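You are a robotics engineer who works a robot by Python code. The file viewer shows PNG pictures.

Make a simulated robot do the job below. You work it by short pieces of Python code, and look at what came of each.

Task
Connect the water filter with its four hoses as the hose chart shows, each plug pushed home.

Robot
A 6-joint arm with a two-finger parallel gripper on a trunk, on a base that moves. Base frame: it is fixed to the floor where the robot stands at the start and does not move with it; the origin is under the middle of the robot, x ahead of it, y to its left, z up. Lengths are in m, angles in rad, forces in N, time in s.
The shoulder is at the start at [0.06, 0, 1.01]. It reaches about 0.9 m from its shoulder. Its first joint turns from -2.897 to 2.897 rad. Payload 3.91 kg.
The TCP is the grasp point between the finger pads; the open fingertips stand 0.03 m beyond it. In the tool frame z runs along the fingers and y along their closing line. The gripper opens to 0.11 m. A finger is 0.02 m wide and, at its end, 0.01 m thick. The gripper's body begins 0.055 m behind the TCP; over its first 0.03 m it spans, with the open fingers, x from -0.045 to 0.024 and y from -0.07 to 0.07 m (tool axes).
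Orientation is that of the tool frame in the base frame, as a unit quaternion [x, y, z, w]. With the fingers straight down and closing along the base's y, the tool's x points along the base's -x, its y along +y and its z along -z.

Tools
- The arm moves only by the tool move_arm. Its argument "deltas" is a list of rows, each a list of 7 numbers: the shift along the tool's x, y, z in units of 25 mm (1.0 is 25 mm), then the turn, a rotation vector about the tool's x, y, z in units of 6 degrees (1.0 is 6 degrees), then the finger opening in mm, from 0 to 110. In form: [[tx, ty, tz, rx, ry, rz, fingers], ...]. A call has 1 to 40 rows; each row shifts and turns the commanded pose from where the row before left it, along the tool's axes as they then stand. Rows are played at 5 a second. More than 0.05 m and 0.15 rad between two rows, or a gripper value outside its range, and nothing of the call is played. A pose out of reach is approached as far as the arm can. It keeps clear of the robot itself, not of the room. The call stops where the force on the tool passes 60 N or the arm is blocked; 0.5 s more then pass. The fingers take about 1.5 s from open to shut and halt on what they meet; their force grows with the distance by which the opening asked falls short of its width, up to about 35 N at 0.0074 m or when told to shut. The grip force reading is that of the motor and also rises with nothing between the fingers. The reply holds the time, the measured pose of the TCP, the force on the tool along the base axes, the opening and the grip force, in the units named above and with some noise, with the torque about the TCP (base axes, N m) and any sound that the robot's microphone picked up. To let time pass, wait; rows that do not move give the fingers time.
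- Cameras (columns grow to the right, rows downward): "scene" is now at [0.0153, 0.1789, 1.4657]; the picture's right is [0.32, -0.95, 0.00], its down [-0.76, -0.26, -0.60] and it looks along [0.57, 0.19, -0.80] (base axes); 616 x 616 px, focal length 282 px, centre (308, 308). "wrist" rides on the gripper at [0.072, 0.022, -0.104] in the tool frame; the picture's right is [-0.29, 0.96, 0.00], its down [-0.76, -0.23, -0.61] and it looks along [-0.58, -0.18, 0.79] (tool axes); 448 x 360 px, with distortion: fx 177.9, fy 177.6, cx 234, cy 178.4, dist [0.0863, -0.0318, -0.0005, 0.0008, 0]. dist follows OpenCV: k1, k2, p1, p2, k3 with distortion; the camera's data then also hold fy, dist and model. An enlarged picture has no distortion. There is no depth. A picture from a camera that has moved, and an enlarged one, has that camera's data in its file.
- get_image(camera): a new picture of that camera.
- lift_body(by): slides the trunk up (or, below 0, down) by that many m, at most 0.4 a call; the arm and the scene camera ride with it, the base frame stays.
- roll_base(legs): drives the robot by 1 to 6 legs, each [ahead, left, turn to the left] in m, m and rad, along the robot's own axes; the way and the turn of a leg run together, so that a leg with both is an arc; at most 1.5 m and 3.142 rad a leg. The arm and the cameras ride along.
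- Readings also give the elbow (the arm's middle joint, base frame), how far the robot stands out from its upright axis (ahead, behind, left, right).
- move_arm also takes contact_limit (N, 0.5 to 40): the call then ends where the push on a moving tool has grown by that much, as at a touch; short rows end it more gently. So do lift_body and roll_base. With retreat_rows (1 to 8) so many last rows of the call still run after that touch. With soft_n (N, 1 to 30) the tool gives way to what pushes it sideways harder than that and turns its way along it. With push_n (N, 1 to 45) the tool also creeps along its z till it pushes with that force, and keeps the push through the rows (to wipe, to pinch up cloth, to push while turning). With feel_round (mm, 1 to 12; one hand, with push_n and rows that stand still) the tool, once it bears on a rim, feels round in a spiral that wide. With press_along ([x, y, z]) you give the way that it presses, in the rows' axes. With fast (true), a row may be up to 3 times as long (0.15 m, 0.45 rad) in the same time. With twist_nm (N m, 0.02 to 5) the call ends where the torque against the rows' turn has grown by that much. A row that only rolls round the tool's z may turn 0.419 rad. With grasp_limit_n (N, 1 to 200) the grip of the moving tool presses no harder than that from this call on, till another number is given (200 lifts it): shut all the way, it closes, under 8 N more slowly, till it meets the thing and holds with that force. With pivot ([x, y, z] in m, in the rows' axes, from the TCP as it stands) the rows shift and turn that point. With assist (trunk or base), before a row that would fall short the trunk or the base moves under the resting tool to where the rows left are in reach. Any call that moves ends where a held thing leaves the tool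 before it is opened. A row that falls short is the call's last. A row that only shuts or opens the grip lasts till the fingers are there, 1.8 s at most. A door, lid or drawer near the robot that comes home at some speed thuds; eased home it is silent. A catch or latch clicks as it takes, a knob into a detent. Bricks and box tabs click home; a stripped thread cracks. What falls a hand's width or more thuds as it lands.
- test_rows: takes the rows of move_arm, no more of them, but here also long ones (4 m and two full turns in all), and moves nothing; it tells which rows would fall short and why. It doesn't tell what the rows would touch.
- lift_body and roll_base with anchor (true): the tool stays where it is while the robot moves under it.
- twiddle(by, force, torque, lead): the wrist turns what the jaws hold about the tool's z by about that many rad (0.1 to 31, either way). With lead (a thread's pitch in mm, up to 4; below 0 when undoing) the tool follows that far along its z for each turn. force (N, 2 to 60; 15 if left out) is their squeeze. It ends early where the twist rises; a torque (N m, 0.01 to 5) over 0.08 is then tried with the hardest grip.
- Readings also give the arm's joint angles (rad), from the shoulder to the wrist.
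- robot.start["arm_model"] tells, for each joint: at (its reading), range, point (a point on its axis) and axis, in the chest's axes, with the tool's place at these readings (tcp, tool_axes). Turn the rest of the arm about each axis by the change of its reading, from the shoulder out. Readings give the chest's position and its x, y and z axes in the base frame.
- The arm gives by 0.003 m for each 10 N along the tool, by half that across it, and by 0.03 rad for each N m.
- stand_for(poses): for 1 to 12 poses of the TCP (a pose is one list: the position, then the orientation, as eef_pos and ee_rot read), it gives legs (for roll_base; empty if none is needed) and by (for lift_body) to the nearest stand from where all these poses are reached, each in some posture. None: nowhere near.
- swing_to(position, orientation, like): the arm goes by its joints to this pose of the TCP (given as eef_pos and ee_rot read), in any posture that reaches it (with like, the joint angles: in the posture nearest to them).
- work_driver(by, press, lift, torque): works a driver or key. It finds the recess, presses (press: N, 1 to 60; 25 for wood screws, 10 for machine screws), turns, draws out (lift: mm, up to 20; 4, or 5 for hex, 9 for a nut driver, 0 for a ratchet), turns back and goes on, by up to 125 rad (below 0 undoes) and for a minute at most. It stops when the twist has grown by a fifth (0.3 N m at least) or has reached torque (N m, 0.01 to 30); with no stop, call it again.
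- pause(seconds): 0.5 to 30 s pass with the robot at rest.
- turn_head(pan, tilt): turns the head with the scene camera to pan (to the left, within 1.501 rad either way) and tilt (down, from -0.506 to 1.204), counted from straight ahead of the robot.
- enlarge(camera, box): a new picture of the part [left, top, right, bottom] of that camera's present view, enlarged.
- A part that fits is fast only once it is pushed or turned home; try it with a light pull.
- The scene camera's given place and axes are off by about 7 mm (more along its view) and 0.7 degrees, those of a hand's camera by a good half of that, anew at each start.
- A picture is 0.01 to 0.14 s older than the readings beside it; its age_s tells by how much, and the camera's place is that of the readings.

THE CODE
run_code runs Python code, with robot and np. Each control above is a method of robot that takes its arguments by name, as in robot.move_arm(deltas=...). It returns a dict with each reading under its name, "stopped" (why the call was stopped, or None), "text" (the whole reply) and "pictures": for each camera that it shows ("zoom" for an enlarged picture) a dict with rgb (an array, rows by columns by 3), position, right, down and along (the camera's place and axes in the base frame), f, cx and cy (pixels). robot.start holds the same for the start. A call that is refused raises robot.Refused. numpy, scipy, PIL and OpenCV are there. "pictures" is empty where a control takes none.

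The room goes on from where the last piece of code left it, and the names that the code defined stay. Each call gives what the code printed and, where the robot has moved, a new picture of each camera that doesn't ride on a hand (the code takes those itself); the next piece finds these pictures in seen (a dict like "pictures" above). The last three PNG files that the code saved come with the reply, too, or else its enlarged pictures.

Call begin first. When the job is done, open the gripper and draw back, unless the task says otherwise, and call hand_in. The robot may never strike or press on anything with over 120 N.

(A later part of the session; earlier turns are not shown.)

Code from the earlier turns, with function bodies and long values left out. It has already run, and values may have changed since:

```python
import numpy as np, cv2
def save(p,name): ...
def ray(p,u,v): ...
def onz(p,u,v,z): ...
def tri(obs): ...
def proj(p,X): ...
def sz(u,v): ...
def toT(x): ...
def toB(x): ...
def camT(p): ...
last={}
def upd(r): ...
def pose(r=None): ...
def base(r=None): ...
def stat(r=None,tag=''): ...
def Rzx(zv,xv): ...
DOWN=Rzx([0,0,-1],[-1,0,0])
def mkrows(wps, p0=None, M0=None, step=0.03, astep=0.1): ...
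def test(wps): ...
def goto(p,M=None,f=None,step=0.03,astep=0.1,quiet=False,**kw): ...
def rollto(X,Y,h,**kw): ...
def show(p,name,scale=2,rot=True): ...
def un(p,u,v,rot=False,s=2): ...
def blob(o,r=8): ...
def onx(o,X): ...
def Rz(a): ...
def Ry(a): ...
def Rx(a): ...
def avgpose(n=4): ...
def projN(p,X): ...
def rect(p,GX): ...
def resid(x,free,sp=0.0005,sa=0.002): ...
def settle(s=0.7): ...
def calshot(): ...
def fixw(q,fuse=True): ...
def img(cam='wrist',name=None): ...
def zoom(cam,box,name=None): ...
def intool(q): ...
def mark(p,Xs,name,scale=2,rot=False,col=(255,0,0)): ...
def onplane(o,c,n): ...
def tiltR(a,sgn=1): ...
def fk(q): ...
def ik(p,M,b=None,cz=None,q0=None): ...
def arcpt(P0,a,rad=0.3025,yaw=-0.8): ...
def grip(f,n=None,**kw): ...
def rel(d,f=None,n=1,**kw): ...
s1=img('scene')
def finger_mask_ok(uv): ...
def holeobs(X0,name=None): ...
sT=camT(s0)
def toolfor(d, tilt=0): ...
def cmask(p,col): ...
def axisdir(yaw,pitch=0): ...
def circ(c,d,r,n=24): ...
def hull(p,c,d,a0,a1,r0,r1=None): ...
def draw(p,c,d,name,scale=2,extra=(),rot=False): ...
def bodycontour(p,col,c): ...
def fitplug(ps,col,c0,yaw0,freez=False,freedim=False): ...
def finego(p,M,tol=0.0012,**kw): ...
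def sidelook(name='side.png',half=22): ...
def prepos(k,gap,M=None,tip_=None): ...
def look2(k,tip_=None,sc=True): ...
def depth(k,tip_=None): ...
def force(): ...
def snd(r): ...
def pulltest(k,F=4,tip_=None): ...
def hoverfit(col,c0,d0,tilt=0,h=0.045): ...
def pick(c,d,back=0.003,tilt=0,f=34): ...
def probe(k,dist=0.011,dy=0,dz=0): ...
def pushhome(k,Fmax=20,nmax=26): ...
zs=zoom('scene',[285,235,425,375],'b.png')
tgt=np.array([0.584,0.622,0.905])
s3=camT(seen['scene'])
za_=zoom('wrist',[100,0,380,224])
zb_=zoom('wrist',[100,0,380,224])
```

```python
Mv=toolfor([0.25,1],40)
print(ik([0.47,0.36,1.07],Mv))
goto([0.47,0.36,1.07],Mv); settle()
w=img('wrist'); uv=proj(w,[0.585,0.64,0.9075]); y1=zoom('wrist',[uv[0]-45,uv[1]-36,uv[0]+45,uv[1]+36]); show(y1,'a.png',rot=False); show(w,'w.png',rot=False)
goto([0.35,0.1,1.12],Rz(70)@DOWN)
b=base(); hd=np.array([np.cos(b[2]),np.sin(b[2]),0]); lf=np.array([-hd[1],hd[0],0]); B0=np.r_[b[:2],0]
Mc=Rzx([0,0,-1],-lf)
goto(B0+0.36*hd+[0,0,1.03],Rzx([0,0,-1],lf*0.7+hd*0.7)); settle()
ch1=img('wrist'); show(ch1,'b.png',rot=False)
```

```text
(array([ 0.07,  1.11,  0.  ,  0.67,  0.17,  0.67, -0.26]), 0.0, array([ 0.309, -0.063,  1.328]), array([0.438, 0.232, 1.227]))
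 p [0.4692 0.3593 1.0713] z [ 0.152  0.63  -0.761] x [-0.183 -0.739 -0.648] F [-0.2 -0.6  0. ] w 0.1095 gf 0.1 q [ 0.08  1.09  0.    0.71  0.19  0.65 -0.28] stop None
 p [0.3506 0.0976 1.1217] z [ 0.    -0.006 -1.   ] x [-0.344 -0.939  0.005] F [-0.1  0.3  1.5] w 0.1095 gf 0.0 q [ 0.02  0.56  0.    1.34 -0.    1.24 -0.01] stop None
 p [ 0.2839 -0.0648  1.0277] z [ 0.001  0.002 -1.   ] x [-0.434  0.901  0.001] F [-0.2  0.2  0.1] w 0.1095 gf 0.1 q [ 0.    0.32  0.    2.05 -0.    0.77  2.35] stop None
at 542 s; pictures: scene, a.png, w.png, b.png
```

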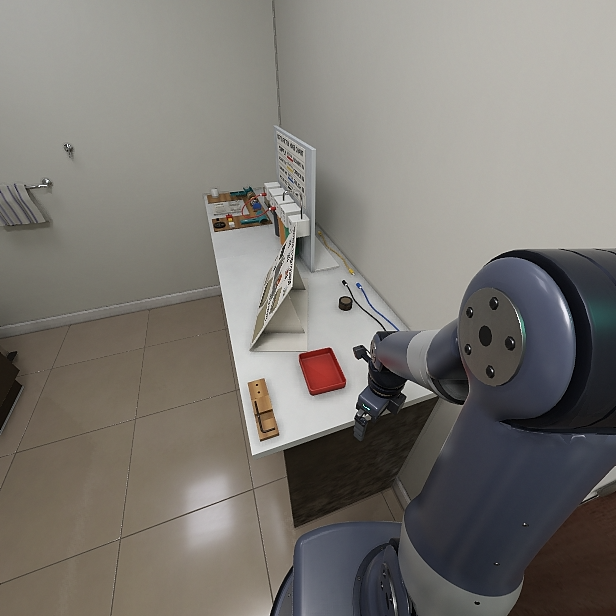

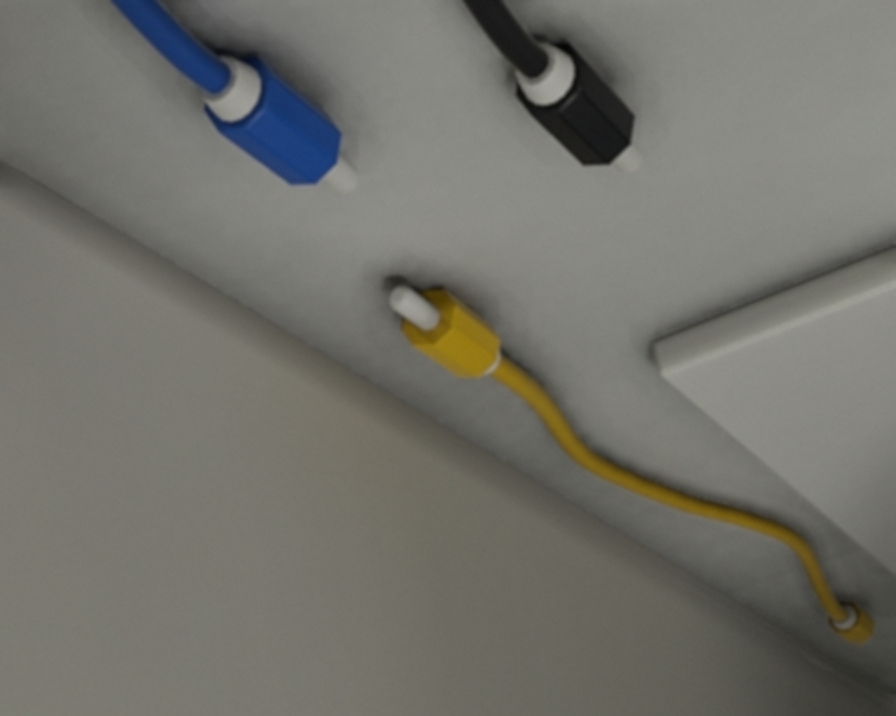

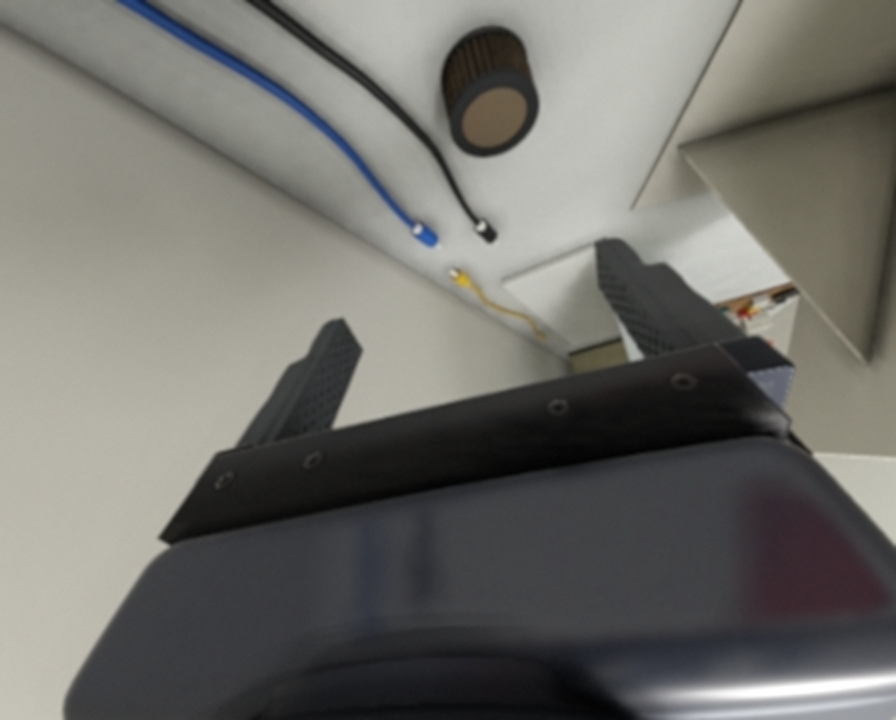

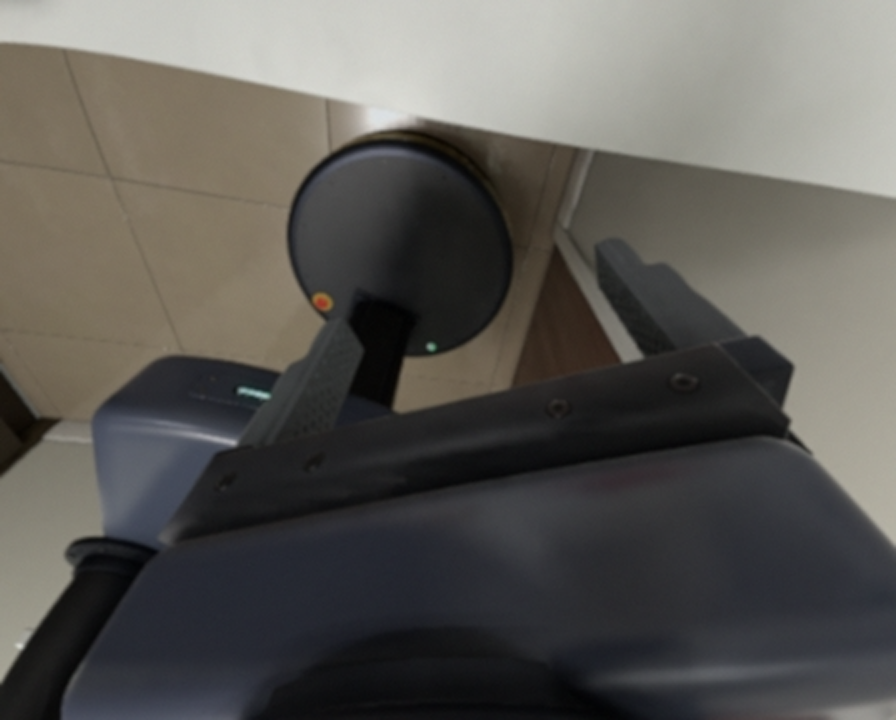

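```python
for nm,uv in dict(ytip=(401,298),ybody=(452,335),ycol=(492,362),blue=(280,128),black=(578,105),yfar=(852,622)).items(): print(nm,onz(*un(y1,*uv),0.9075))
for nm,uv in dict(wall1=(0,160),wall2=(400,395),wall3=(700,578),plate=(657,345)).items(): print(nm,onz(*un(y1,*uv),0.9))
Mc=Rzx([0,0,-1],lf*0.5+hd*0.86)
goto(B0+0.33*hd+0.03*lf+[0,0,1.10],Mc); settle(); ch2=img('wrist'); show(ch2,'a.png',rot=False)
goto(B0+0.33*hd-0.12*lf+[0,0,1.10],Rzx([0,0,-1],lf*0.3+hd*0.95)); settle(); ch3=img('wrist'); show(ch3,'b.png',rot=False)
```

```text
ytip [0.5786 0.5999 0.9075]
ybody [0.5792 0.6272 0.9075]
ycol [0.5791 0.6498 0.9075]
blue [0.5606 0.5205 0.9075]
black [0.5117 0.5575 0.9075]
yfar [0.5862 1.0305 0.9075]
wall1 [0.613  0.4998 0.9   ]
wall2 [0.6133 0.662  0.9   ]
wall3 [0.6169 0.9159 0.9   ]
plate [0.5471 0.6943 0.9   ]
 p [ 0.246  -0.0874  1.1004] z [ 0.002 -0.001 -1.   ] x [-0.175  0.985 -0.001] F [ 1.  -0.3  0.1] w 0.1095 gf 0.1 q [-0.11  0.07  0.    2.04 -0.    1.03  2.74] stop None
 p [ 0.3868 -0.1361  1.0995] z [-0.004  0.    -1.   ] x [0.029 1.    0.   ] F [0.  0.1 0.1] w 0.1095 gf 0.1 q [0.43 0.14 0.   1.97 0.   1.03 2.4 ] stop None
at 546 s; pictures: scene, a.png, b.png
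```

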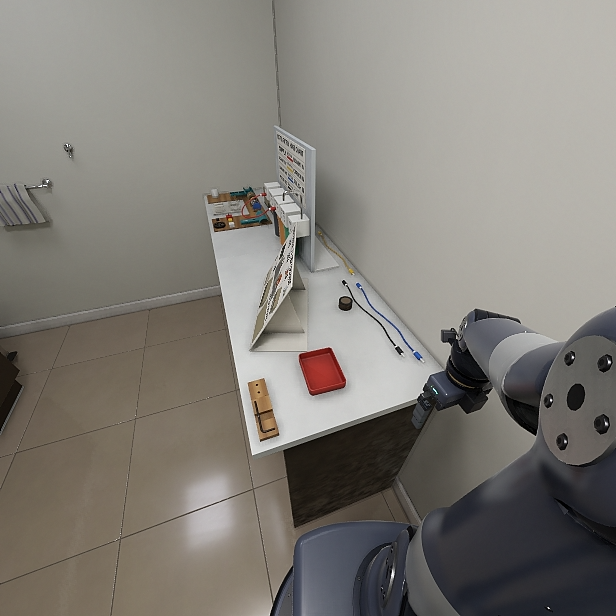

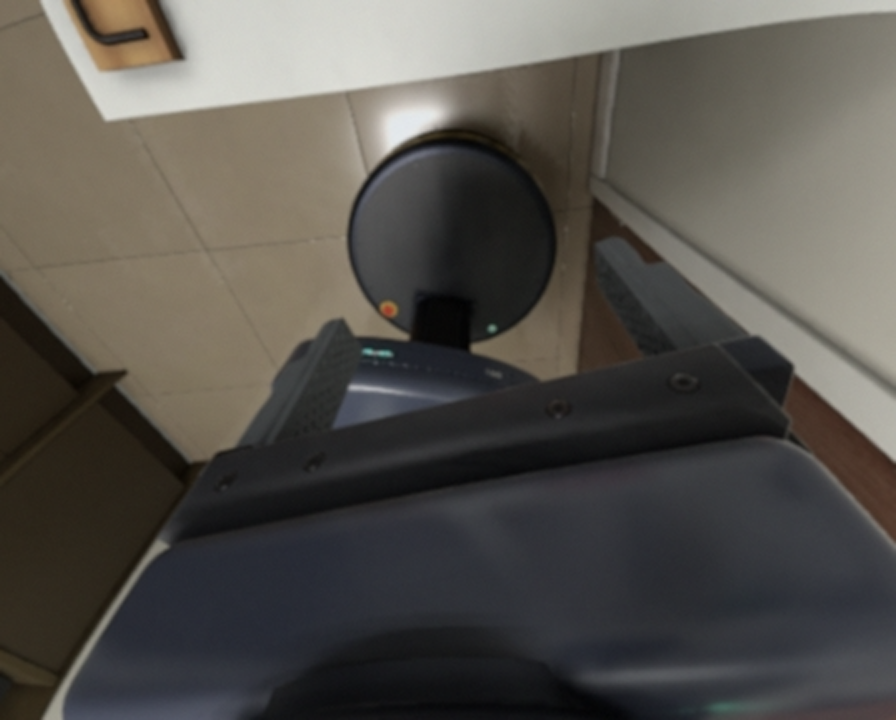

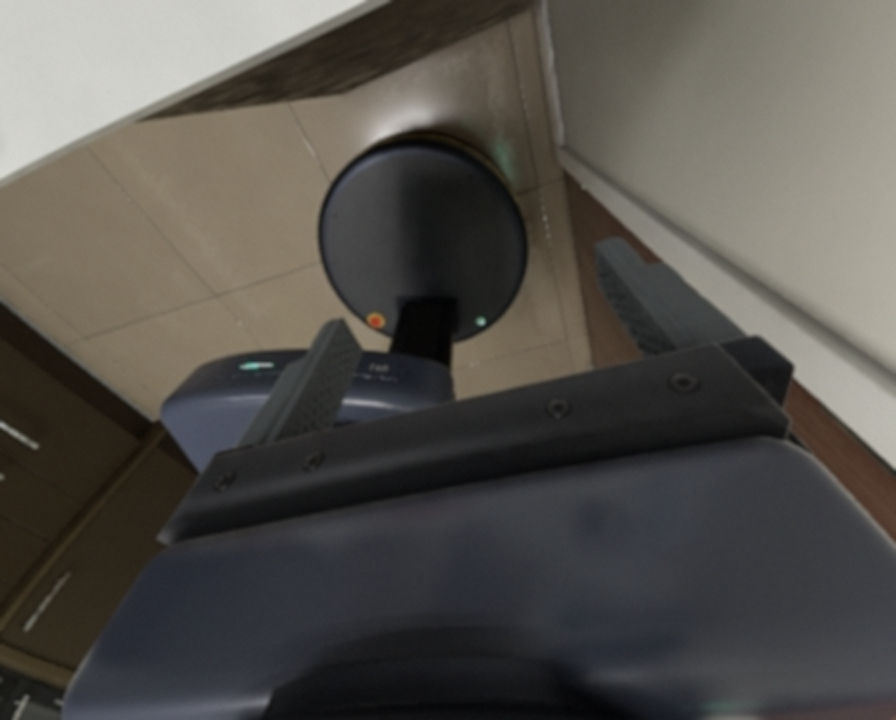

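```python
X,e=tri([un(ch1,254,393),un(ch2,377,353),un(ch3,255,366)]); print((X-B0)@hd,(X-B0)@lf,X[2],e,last['chest position'])
X2,e=tri([un(ch2,493,373),un(ch3,379,367)]); print((X2-B0)@hd,(X2-B0)@lf,X2[2],e)
fr=(X-B0)@hd
for o in (un(ch2,400,338),un(ch2,440,345),un(ch3,290,350),un(ch2,420,385)):
    Y=onplane(o,B0+fr*hd,hd); print((Y-B0)@lf,Y[2])
print('table corner',onz(*un(ch2,106,119),0.9))
```

```text
0.17667312946949318 0.09122210805926467 0.9255874170383611 [0.0019, 0.0017, 0.0002] [0.1151, -0.0085, 1.1402]
0.17457289636650644 -0.030586851941595924 0.9236784073196299 [0.0004, 0.0004]
0.07163718974588601 0.8938022340708909
0.028163210551213923 0.8938189455404628
0.0680393441993029 0.8978494971465513
0.042677777736908944 0.9626273835738982
table corner [ 0.0001 -0.0054  0.9   ]
at 546 s; pictures: none, as the robot has not moved
```

```python
b=base()
goto(B0+0.36*hd+[0,0,1.27],Rz(np.degrees(b[2]))@DOWN,f=110)
rollto(-0.50,-0.42,0.0)
rollto(-0.48,0.55,0.0)
rollto(-0.33,0.55,0.0)
goto([0.13,0.50,1.25],Rz(-19.7)@DOWN); settle()
g1=img('wrist'); show(g1,'a.png',rot=False)
goto([0.19,0.66,1.25],Rz(-19.7)@DOWN); settle()
g2=img('wrist'); show(g2,'b.png',rot=False)
goto([0.09,0.37,1.25],Rz(-19.7)@DOWN); settle()
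g3=img('wrist'); show(g3,'c.png',rot=False)
```

```text
p [ 0.2834 -0.0661  1.2688] z [ 0.004  0.005 -1.   ] x [-0.33  -0.944 -0.006] F [ 0.4  0.2 -0.2] w 0.1095 gf 0.1 q [ 0.   -0.02  0.    1.59 -0.    1.57 -0.01] stop None
base [-0.5086 -0.4134 -0.0234] None
base [-0.4841  0.5427 -0.0034] None
base [-0.3225  0.5516 -0.0014] None
 p [0.1325 0.4999 1.2523] z [ 0.002  0.002 -1.   ] x [-0.944  0.33  -0.001] F [ 0.5  0.2 -0.7] w 0.1095 gf 0.1 q [0.12 0.26 0.   1.34 0.   1.53 0.22] stop None
 p [0.1884 0.6595 1.2496] z [ 0.    -0.002 -1.   ] x [-0.941  0.339 -0.001] F [-0.3  0.1 -1.2] w 0.1095 gf 0.1 q [-0.24  0.45  0.    1.11 -0.    1.58  0.59] stop None
 p [0.091  0.3684 1.2494] z [ 0.    -0.002 -1.   ] x [-0.941  0.339 -0.001] F [-0.2 -1.2  0.3] w 0.1095 gf 0.0 q [ 0.46  0.26  0.    1.36 -0.    1.52 -0.12] stop None
at 575 s; pictures: scene, a.png, b.png, c.png
```

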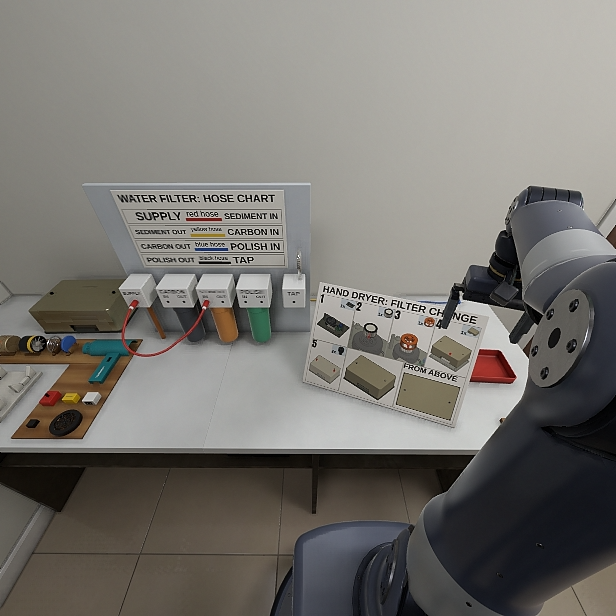

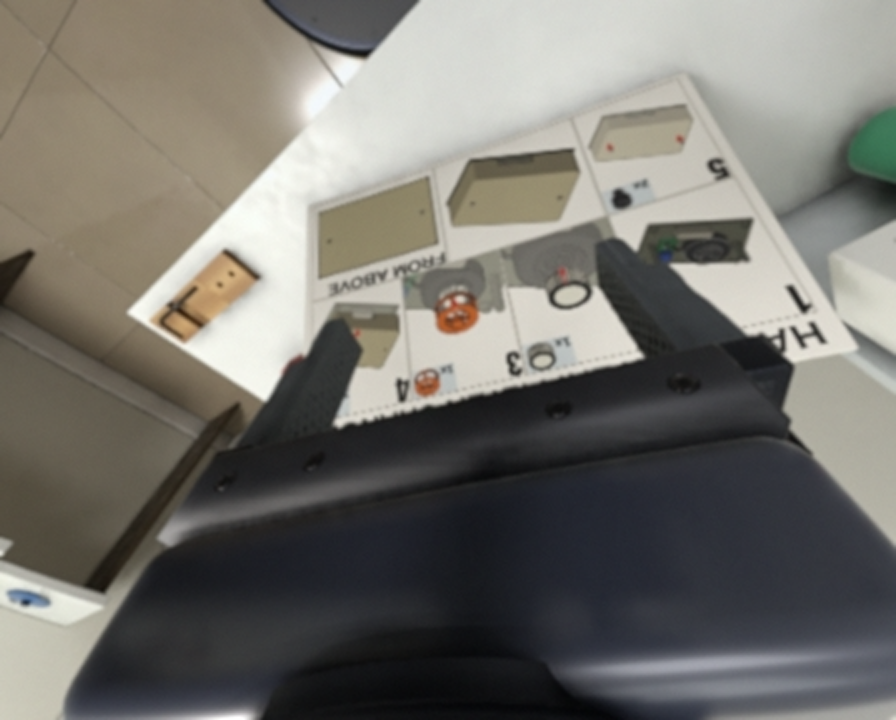

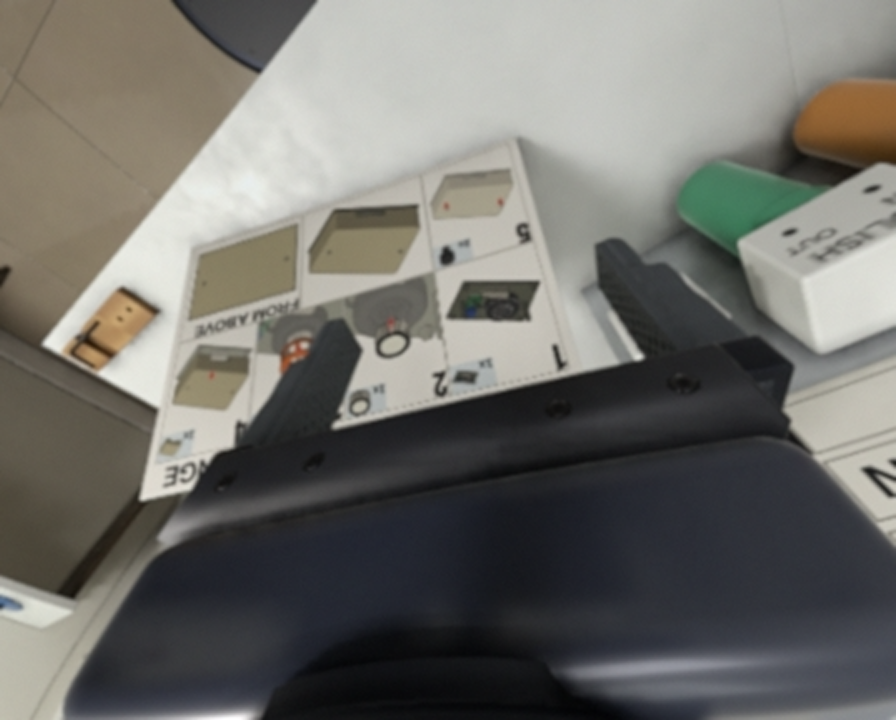

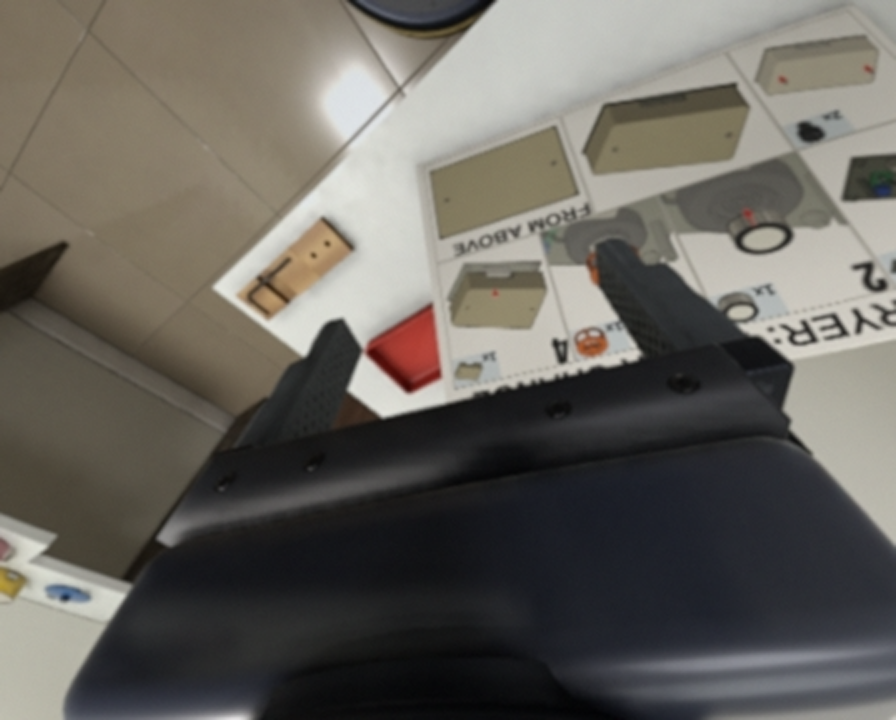

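```python
s4=camT(seen['scene']); ref2=s4
BL2,e=tri([un(g1,684,72),un(g2,516,138),un(g3,851,5)]); print('BL',BL2,e)
BR2,e=tri([un(g1,308,207),un(g2,192,248),un(g3,420,165)]); print('BR',BR2,e)
print('TL',onz(*un(g1,858,349),1.165),'TR',onz(*un(g2,140,499),1.165))
yaw2=np.degrees(np.arctan2(BL2[1]-BR2[1],BL2[0]-BR2[0]))-90; print(yaw2,np.linalg.norm(BL2-BR2))
fz=zoom('scene',[265,235,335,305],'a.png')
print('spout',tri([(s1,452,308),(s4,299,272),(s3,282,198)]))
print('red loop',tri([(s4,140,356),(sT if False else zs,235,527)]))
print('mid panel',onz(s4,314,513,0))
```

```text
BL [0.2    0.7162 0.9009] [0.0002, 0.0003, 0.0005]
BR [0.0565 0.3258 0.911 ] [0.0022, 0.0016, 0.0012]
TL [0.3407 0.664  1.165 ] TR [0.1943 0.2718 1.165 ]
-20.177011196921498 0.41608649432939177
spout (array([0.2948, 0.7227, 1.2434]), [0.0028, 0.0081, 0.0054])
red loop (array([0.1795, 1.1283, 1.0574]), [0.0013, 0.0013])
mid panel [0.1019 0.6702 0.    ]
at 575 s; pictures: a.png
```

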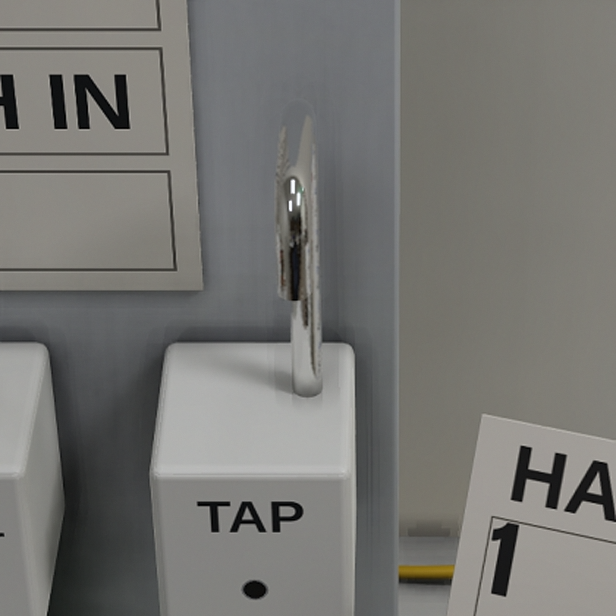

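```python
yaw2=-20.4; P2=np.array([0.1274,0.520,0.901]); SM2=Rz(yaw2)@tiltR(10,1)
top2=arcpt(P2,29.6,yaw=yaw2); print(top2,ik(top2-0.05*SM2[:,2],SM2))
goto([0.15,0.50,1.26],SM2,f=50)
goto(top2-0.05*SM2[:,2],SM2); settle()
w=img('wrist'); ax=Rz(yaw2)@np.array([0,1.,0]); mark(w,[top2+ax*y for y in (-0.2,-0.1,-0.05,0,0.05)],'w.png')
```

```text
[0.2674 0.4679 1.164 ] (array([0.17, 0.81, 0.  , 0.66, 0.03, 1.84, 1.76]), 0.0, array([-0.024,  0.51 ,  1.412]), array([0.309, 0.453, 1.415]))
 p [0.151  0.5009 1.2587] z [-0.169  0.059 -0.984] x [ 0.349  0.937 -0.003] F [-0.1  0.  -0.8] w 0.0498 gf 0.0 q [0.13 0.41 0.   1.14 0.04 1.76 1.8 ] stop None
 p [0.2745 0.4639 1.2132] z [-0.162  0.061 -0.985] x [0.349 0.937 0.001] F [0.3 0.1 1. ] w 0.0498 gf 0.0 q [0.16 0.81 0.   0.66 0.04 1.84 1.77] stop None
at 581 s; pictures: scene, w.png
```

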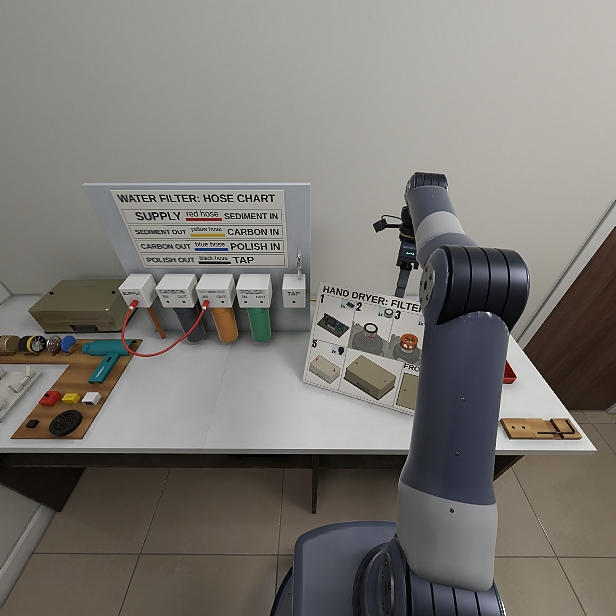

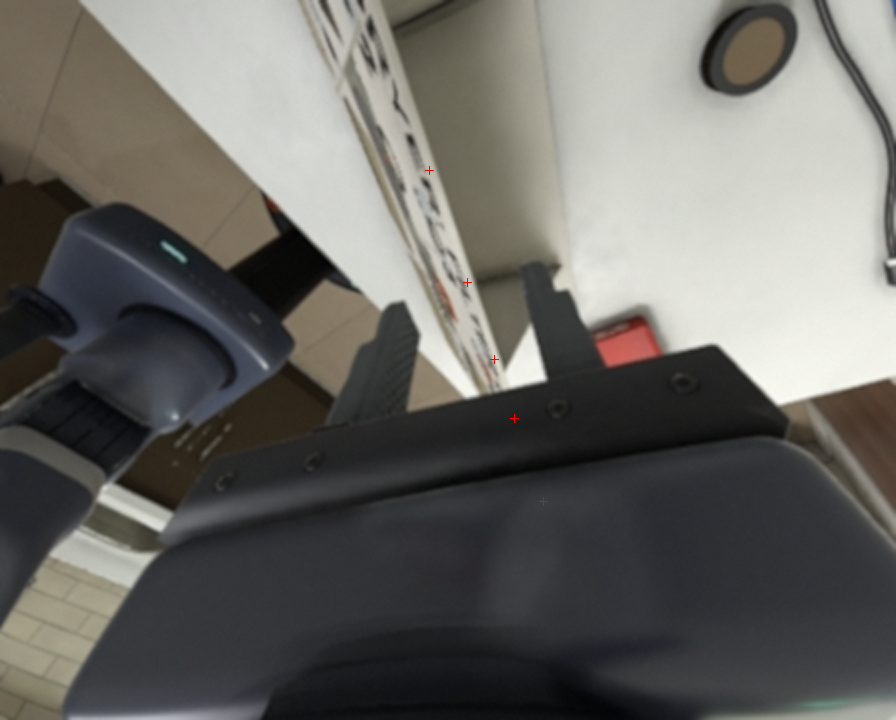

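```python
def takesign(P,yaw,SMx):
    goto(arcpt(P,29.6,yaw=yaw)+0.010*SMx[:,2],SMx,f=50,step=0.008,contact_limit=4)
    wps=[(arcpt(P,a,yaw=yaw)+0.010*SMx[:,2],SMx,50) for a in np.linspace(29.6,9.8,11)[1:]]
    r=upd(robot.move_arm(deltas=mkrows(wps,step=0.006),contact_limit=6)); stat()
    assert not r['stopped']
    grip(0,10); stat(); p,M=pose()
    goto(p+[0,0,0.025],SMx,step=0.005); settle(); stat()
    return p,M
g2pose=takesign(P2,yaw2,SM2)
assert last['gripper_width']>0.002 and force()[2]<-1.5
SP=tiltR(10,1)
goto([0.10,0.56,1.215],Rz(-8)@SP,step=0.007,astep=0.025)
goto([0.07,0.62,1.215],SP,step=0.007,astep=0.025)
goto([0.07,0.92,1.213],SP,step=0.009); settle()
show(img('wrist'),'w.png',rot=False)
```

```text
p [0.2659 0.4691 1.154 ] z [-0.162  0.061 -0.985] x [0.349 0.937 0.001] F [0.4 0.  0.4] w 0.0498 gf 0.0 q [0.16 0.8  0.   0.86 0.04 1.66 1.77] stop None
 p [0.1734 0.503  1.1903] z [-0.162  0.061 -0.985] x [0.349 0.937 0.001] F [ 0.4 -0.7 -0.5] w 0.0498 gf 0.1 q [0.12 0.5  0.   1.22 0.04 1.59 1.8 ] stop None
 p [0.1743 0.5026 1.1902] z [-0.163  0.06  -0.985] x [ 0.346  0.938 -0.001] F [-0.5  0.1  0.3] w 0.0029 gf 34.9 q [0.12 0.5  0.   1.22 0.04 1.59 1.8 ] stop None
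 p [0.1727 0.504  1.216 ] z [-0.163  0.06  -0.985] x [ 0.355  0.935 -0.002] F [ 0.9  0.4 -2.9] w 0.0029 gf 35.1 q [0.12 0.48 0.   1.17 0.04 1.66 1.81] stop None
 p [0.1727 0.504  1.2157] z [-0.163  0.06  -0.985] x [ 0.355  0.935 -0.002] F [ 0.   0.4 -2.5] w 0.0029 gf 35.4 q [0.12 0.48 0.   1.17 0.04 1.66 1.81] stop None
 p [0.1017 0.5607 1.2143] z [-0.171  0.024 -0.985] x [0.138 0.99  0.   ] F [-0.   1.  -3.1] w 0.0029 gf 34.7 q [-0.02  0.29  0.    1.44  0.03  1.59  1.72] stop None
 p [0.0686 0.6186 1.2155] z [-0.17   0.008 -0.985] x [-0.002  1.     0.009] F [-0.5  0.1 -3.4] w 0.0029 gf 35.2 q [-0.19  0.22  0.    1.52  0.04  1.57  1.75] stop None
 p [0.0728 0.9204 1.2124] z [-0.178 -0.001 -0.984] x [ 0.     1.    -0.001] F [-0.3  0.3 -2. ] w 0.0029 gf 35.0 q [-0.78  0.64  0.    0.96  0.12  1.68  2.36] stop None
at 609 s; pictures: scene, w.png
```

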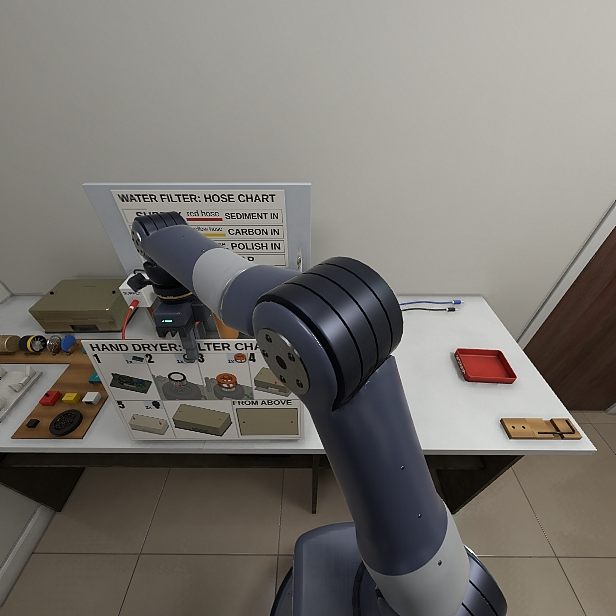

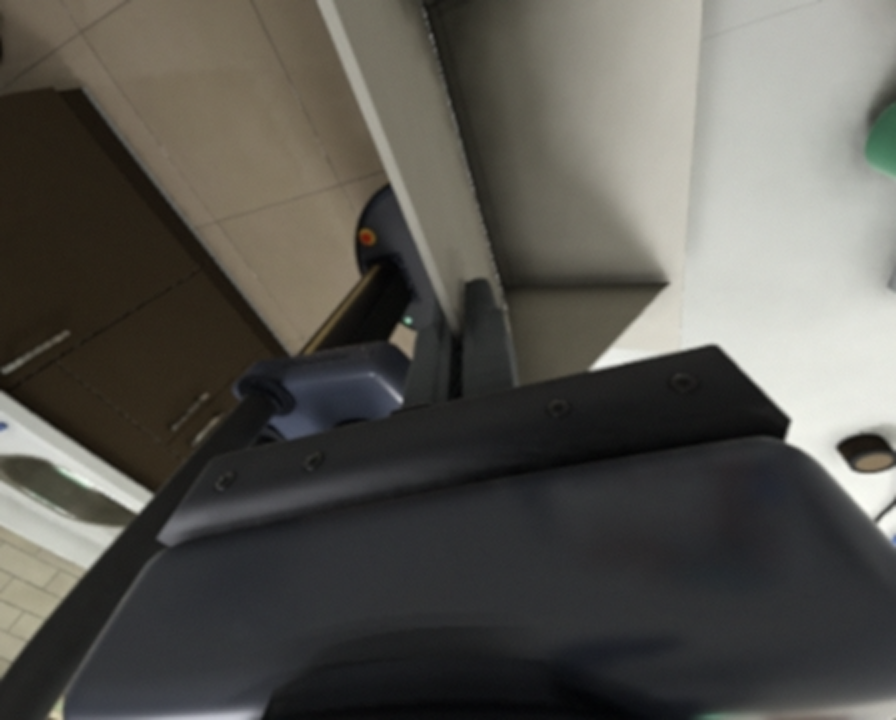

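```python
def putsign(yaw,SMx):
    p,M=pose()
    r=goto([p[0],p[1],1.18],SMx,step=0.003,contact_limit=2); settle()
    if force()[2]<-1.5: rel([0,0,-0.0006]); settle()
    stat(); p,M=pose()
    P=np.r_[p[:2],0.901]-Rz(yaw)@np.array([0.0495,0,0])
    grip(50,12)
    wps=[(arcpt(P,a,yaw=yaw)+0.010*SMx[:,2],SMx,50) for a in np.linspace(9.8,29.6,11)[1:]]
    r=upd(robot.move_arm(deltas=mkrows(wps,step=0.005),contact_limit=6)); stat()
    settle(); w=img('wrist'); show(w,'w.png',rot=False)
    return P
PP=putsign(0,SP); print(PP)
p,M=pose(); goto(p-0.065*SP[:,2],SP,step=0.01)
goto([0.12,0.55,1.26],SP,f=110)
```

```text
p [0.0711 0.9204 1.191 ] z [-0.178 -0.001 -0.984] x [ 0.     1.    -0.001] F [ 0.3 -0.5 -2.7] w 0.0029 gf 35.1 q [-0.78  0.64  0.    1.    0.12  1.62  2.35] stop stopped in row 9: the force on the tool changed by as much as was asked; the commanded pose now lies on the row's line, as far along as the tool got
 p [0.0709 0.9206 1.1907] z [-0.178 -0.001 -0.984] x [ 0.     1.    -0.001] F [ 0.2  0.5 -2.7] w 0.0029 gf 34.9 q [-0.78  0.64  0.    1.01  0.13  1.62  2.35] stop None
 p [0.1698 0.9202 1.1524] z [-0.171  0.002 -0.985] x [0.002 1.    0.002] F [-0.   0.1 -0.3] w 0.0499 gf 0.0 q [-0.67  0.89  0.    0.71  0.11  1.68  2.24] stop None
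[0.0214 0.9206 0.901 ]
 p [0.182  0.9209 1.2168] z [-0.177  0.001 -0.984] x [0.002 1.    0.001] F [ 0.  -0.2 -0.3] w 0.0499 gf 0.1 q [-0.66  0.93  0.    0.44  0.12  1.91  2.26] stop None
 p [0.119  0.5494 1.259 ] z [-0.175  0.007 -0.984] x [0.003 1.    0.007] F [ 0.2 -0.5 -0.6] w 0.1098 gf 0.1 q [-0.    0.32  0.    1.26  0.01  1.74  1.57] stop None
at 629 s; pictures: scene, w.png
```

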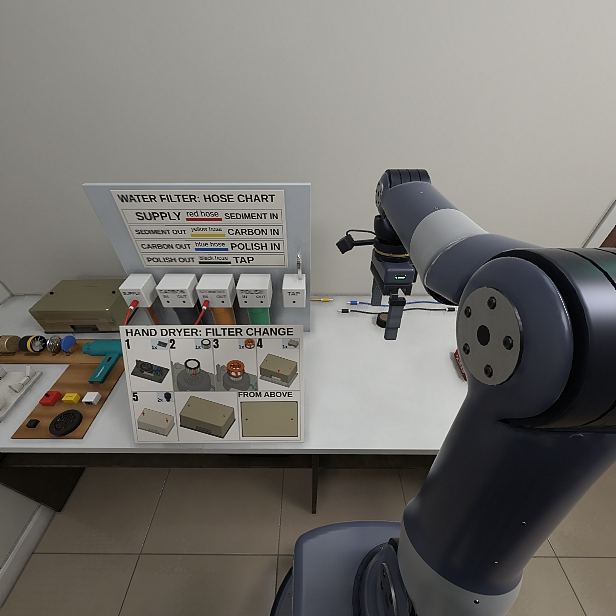

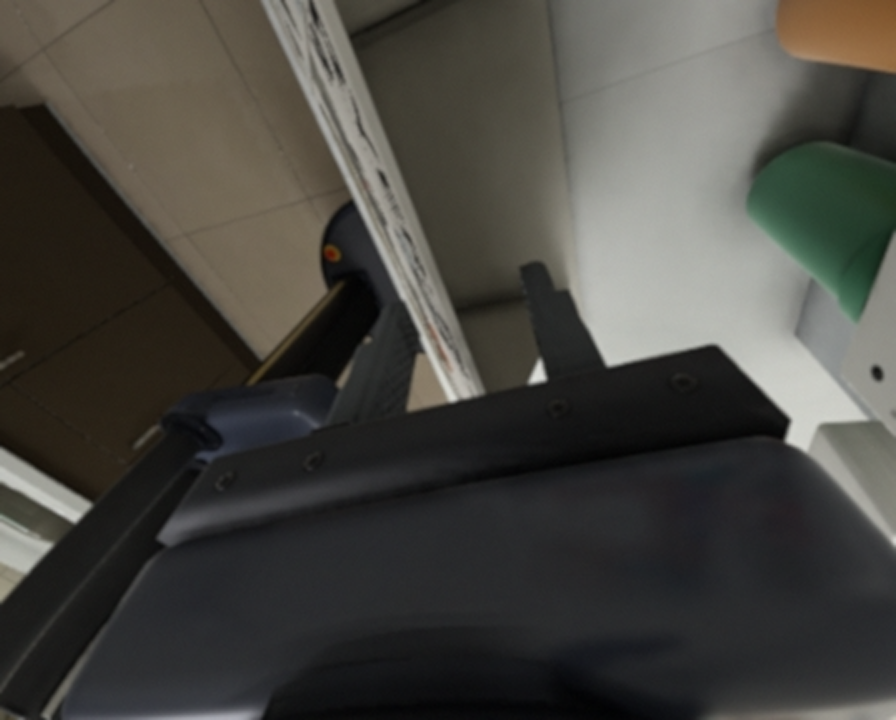

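```python
MY=toolfor([0,-1])
rollto(-0.26,0.51,0.0)
upd(robot.roll_base(legs=[[float(-0.205-base()[0]),0,0]])); print(base(),last['stopped'])
for P in ([0.45,0.5,1.05],[0.52,0.52,1.0],[0.53,0.63,0.99],[0.537,0.63,0.93]): print(ik(P,MY))
goto([0.35,0.5,1.15],MY)
goto([0.50,0.52,1.0],MY); settle()
show(img('wrist'),'w.png',rot=False)
```

```text
base [-0.262   0.5067 -0.0024] None
[-0.21    0.5054 -0.0004] None
(array([ 0.01,  0.97,  0.  ,  0.86, -0.  ,  1.31,  1.56]), 0.0, array([0.133, 0.502, 1.371]), array([0.45 , 0.5  , 1.255]))
(array([-0.02,  1.28,  0.  ,  0.41, -0.  ,  1.46,  1.59]), 0.0, array([0.19 , 0.513, 1.273]), array([0.52 , 0.52 , 1.205]))
(array([-0.18,  1.42,  0.  ,  0.14, -0.  ,  1.58,  1.75]), 0.0, array([0.199, 0.569, 1.224]), array([0.53 , 0.63 , 1.195]))
(array([-0.18,  1.56,  0.  ,  0.04, -0.  ,  1.54,  1.75]), 0.0, array([0.207, 0.57 , 1.175]), array([0.537, 0.63 , 1.135]))
 p [0.3501 0.4994 1.1492] z [ 0.002  0.003 -1.   ] x [0.002 1.    0.003] F [0.3 0.2 1.1] w 0.1098 gf 0.0 q [0.01 0.58 0.   1.21 0.   1.34 1.56] stop None
 p [0.5011 0.5214 1.0015] z [-0.001  0.003 -1.   ] x [-0.     1.     0.003] F [-0.6 -0.7 -0.5] w 0.1098 gf 0.0 q [-0.02  1.18  0.    0.6   0.    1.36  1.59] stop None
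at 636 s; pictures: scene, w.png
```

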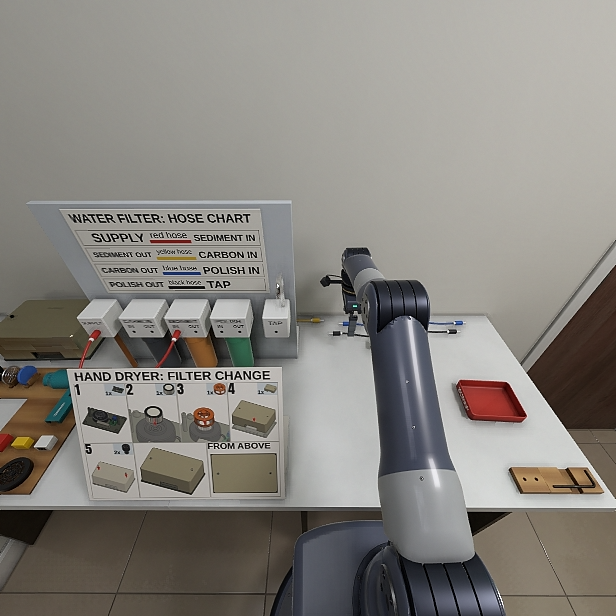

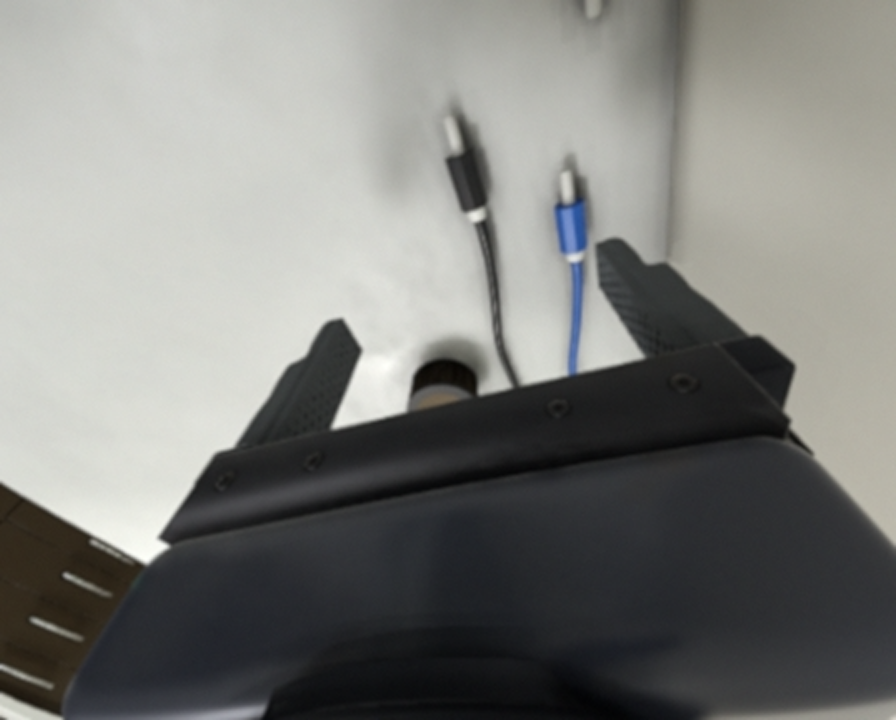

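```python
upd(robot.roll_base(legs=[[0.008,0.03,0]])); print(base(),last['stopped'])
MY2=Ry(-2)@MY; print(MY2[:,2],ik([0.538,0.63,0.934],MY2))
goto([0.52,0.625,0.975],MY2,step=0.012,contact_limit=4); settle()
y2=zoom('wrist',[220,50,360,162]); 
c,d,x=fitplug([y2],'yellow',np.array([0.579,0.627,0.9075]),-np.pi/2)
draw(y2,c,d,'a.png',extra=[[0.613,y,0.9] for y in (0.6,0.63,0.66)])
```

```text
[-0.1994  0.5409 -0.0034] None
[ 0.0349  0.     -0.9994] (array([-0.14,  1.39,  0.  ,  0.38, -0.01,  1.34,  1.71]), 0.0, array([0.21 , 0.587, 1.234]), array([0.531, 0.63 , 1.139]))
 p [0.5167 0.622  0.9745] z [ 0.037 -0.003 -0.999] x [ 0.002  1.    -0.003] F [-0.5  0.4  0.9] w 0.1098 gf 0.1 q [-0.14  1.24  0.    0.56 -0.01  1.3   1.71] stop None
fit [ 0.5792  0.6248  0.9075 -1.6131 -0.      0.0255  0.0076] yaw -92.4 rms px 1.01
at 642 s; pictures: scene, a.png
```

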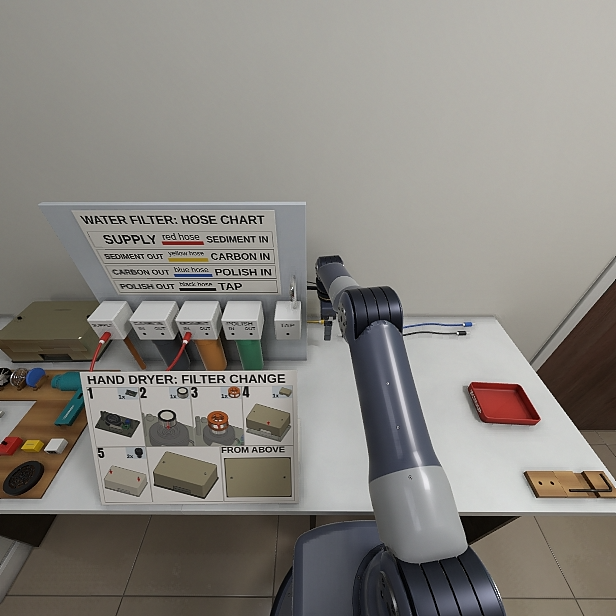

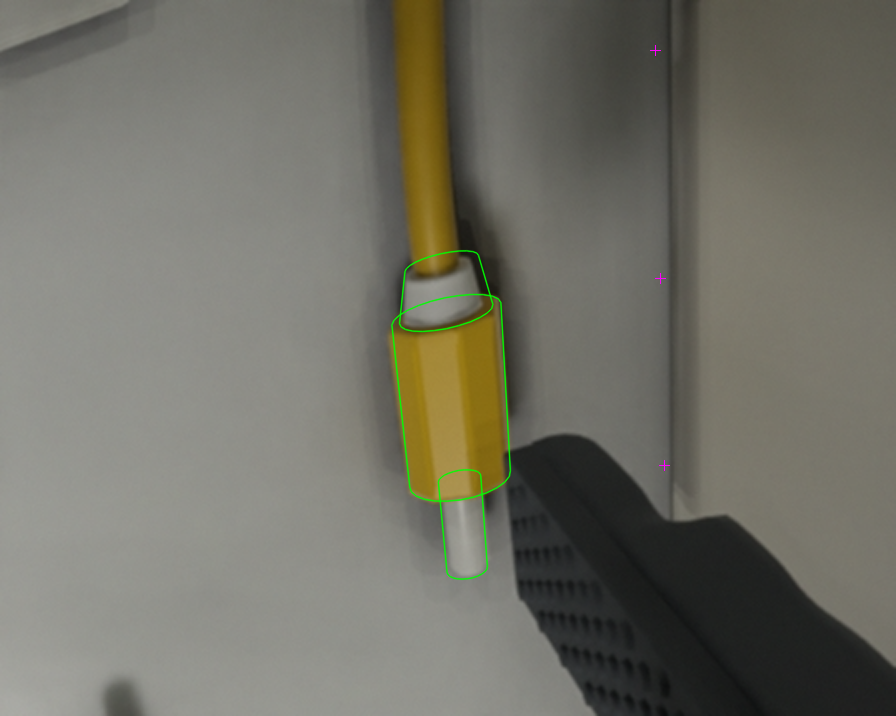

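```python
finego([0.5375,0.628,0.958],MY2,step=0.005,contact_limit=3); stat()
z=zoom('wrist',[220,70,360,182]); draw(z,c,d,'a.png',extra=[np.r_[(pose()[0]+pose()[1]@[0,0.055,0.03])[:2],0.9075]])
r=goto([0.5375,0.628,0.930],MY2,step=0.002,contact_limit=3); settle(); stat()
z=zoom('wrist',[220,90,360,202]); draw(z,c,d,'b.png')
```

```text
p [0.5396 0.6285 0.9584] z [ 0.035  0.005 -0.999] x [0.004 1.    0.005] F [0.5 0.7 0.7] w 0.1098 gf 0.0 q [-0.14  1.35  0.    0.38  0.    1.37  1.71] stop None
 p [0.5381 0.6289 0.9323] z [ 0.032 -0.    -0.999] x [-0.003  1.    -0.   ] F [ 0.9 -0.5 -0.4] w 0.1098 gf 0.0 q [-0.14  1.39  0.    0.39 -0.    1.33  1.71] stop stopped in row 15: the force on the tool changed by as much as was asked; the commanded pose now lies on the row's line, as far along as the tool got
 p [0.5382 0.629  0.9323] z [ 0.032 -0.    -0.999] x [-0.003  1.    -0.   ] F [-0.1 -0.6  0. ] w 0.1098 gf 0.1 q [-0.14  1.39  0.    0.39 -0.    1.33  1.71] stop None
at 648 s; pictures: scene, a.png, b.png
```

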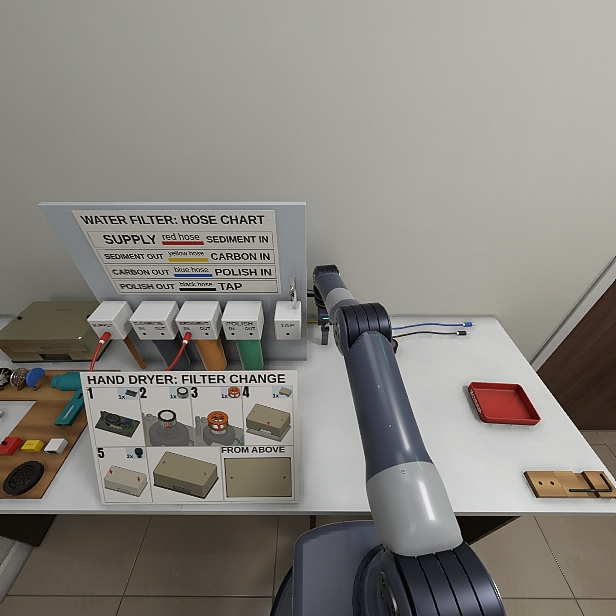

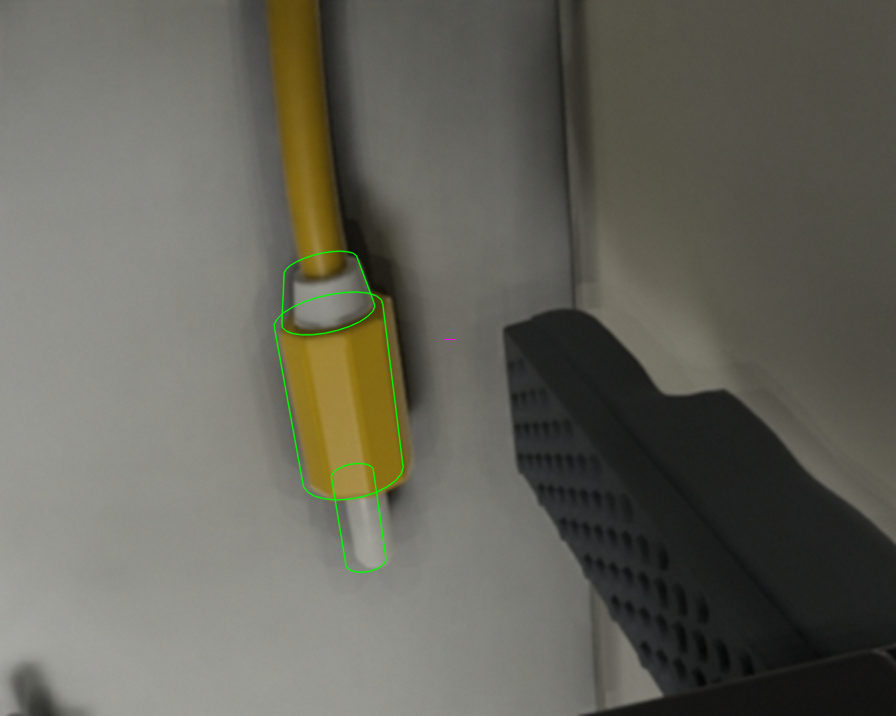

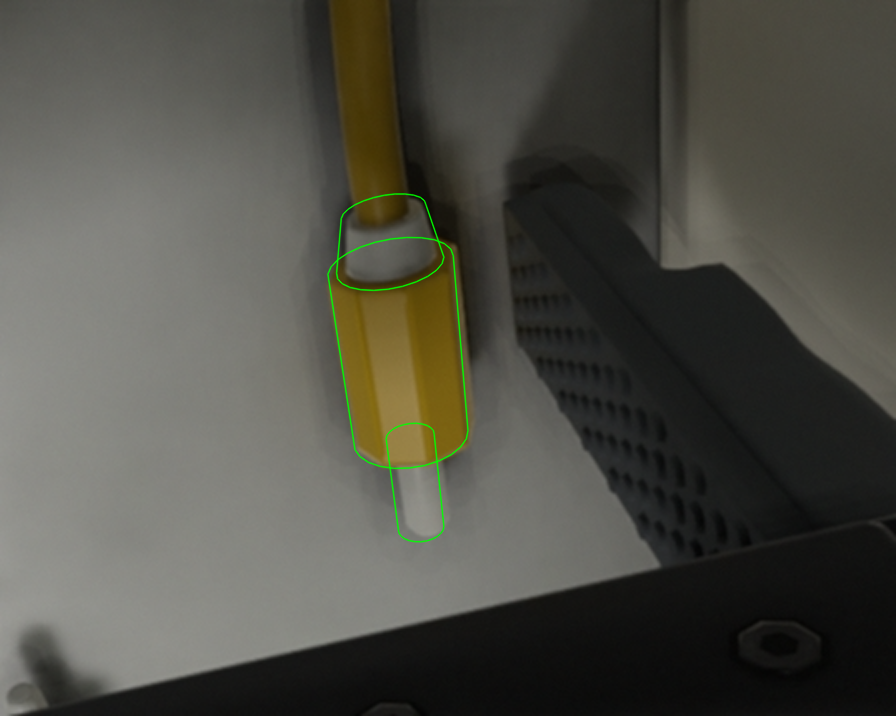

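```python
rel([0,0,0.0005])
grip(32,16); settle(); stat()
z=zoom('wrist',[175,90,305,194]); show(z,'a.png',rot=False)
```

```text
p [0.5381 0.6291 0.9325] z [ 0.033 -0.003 -0.999] x [-0.003  1.    -0.003] F [ 0.5 -0.7  1.1] w 0.032 gf 0.0 q [-0.14  1.39  0.    0.39 -0.01  1.34  1.71] stop None
at 656 s; pictures: scene, a.png
```

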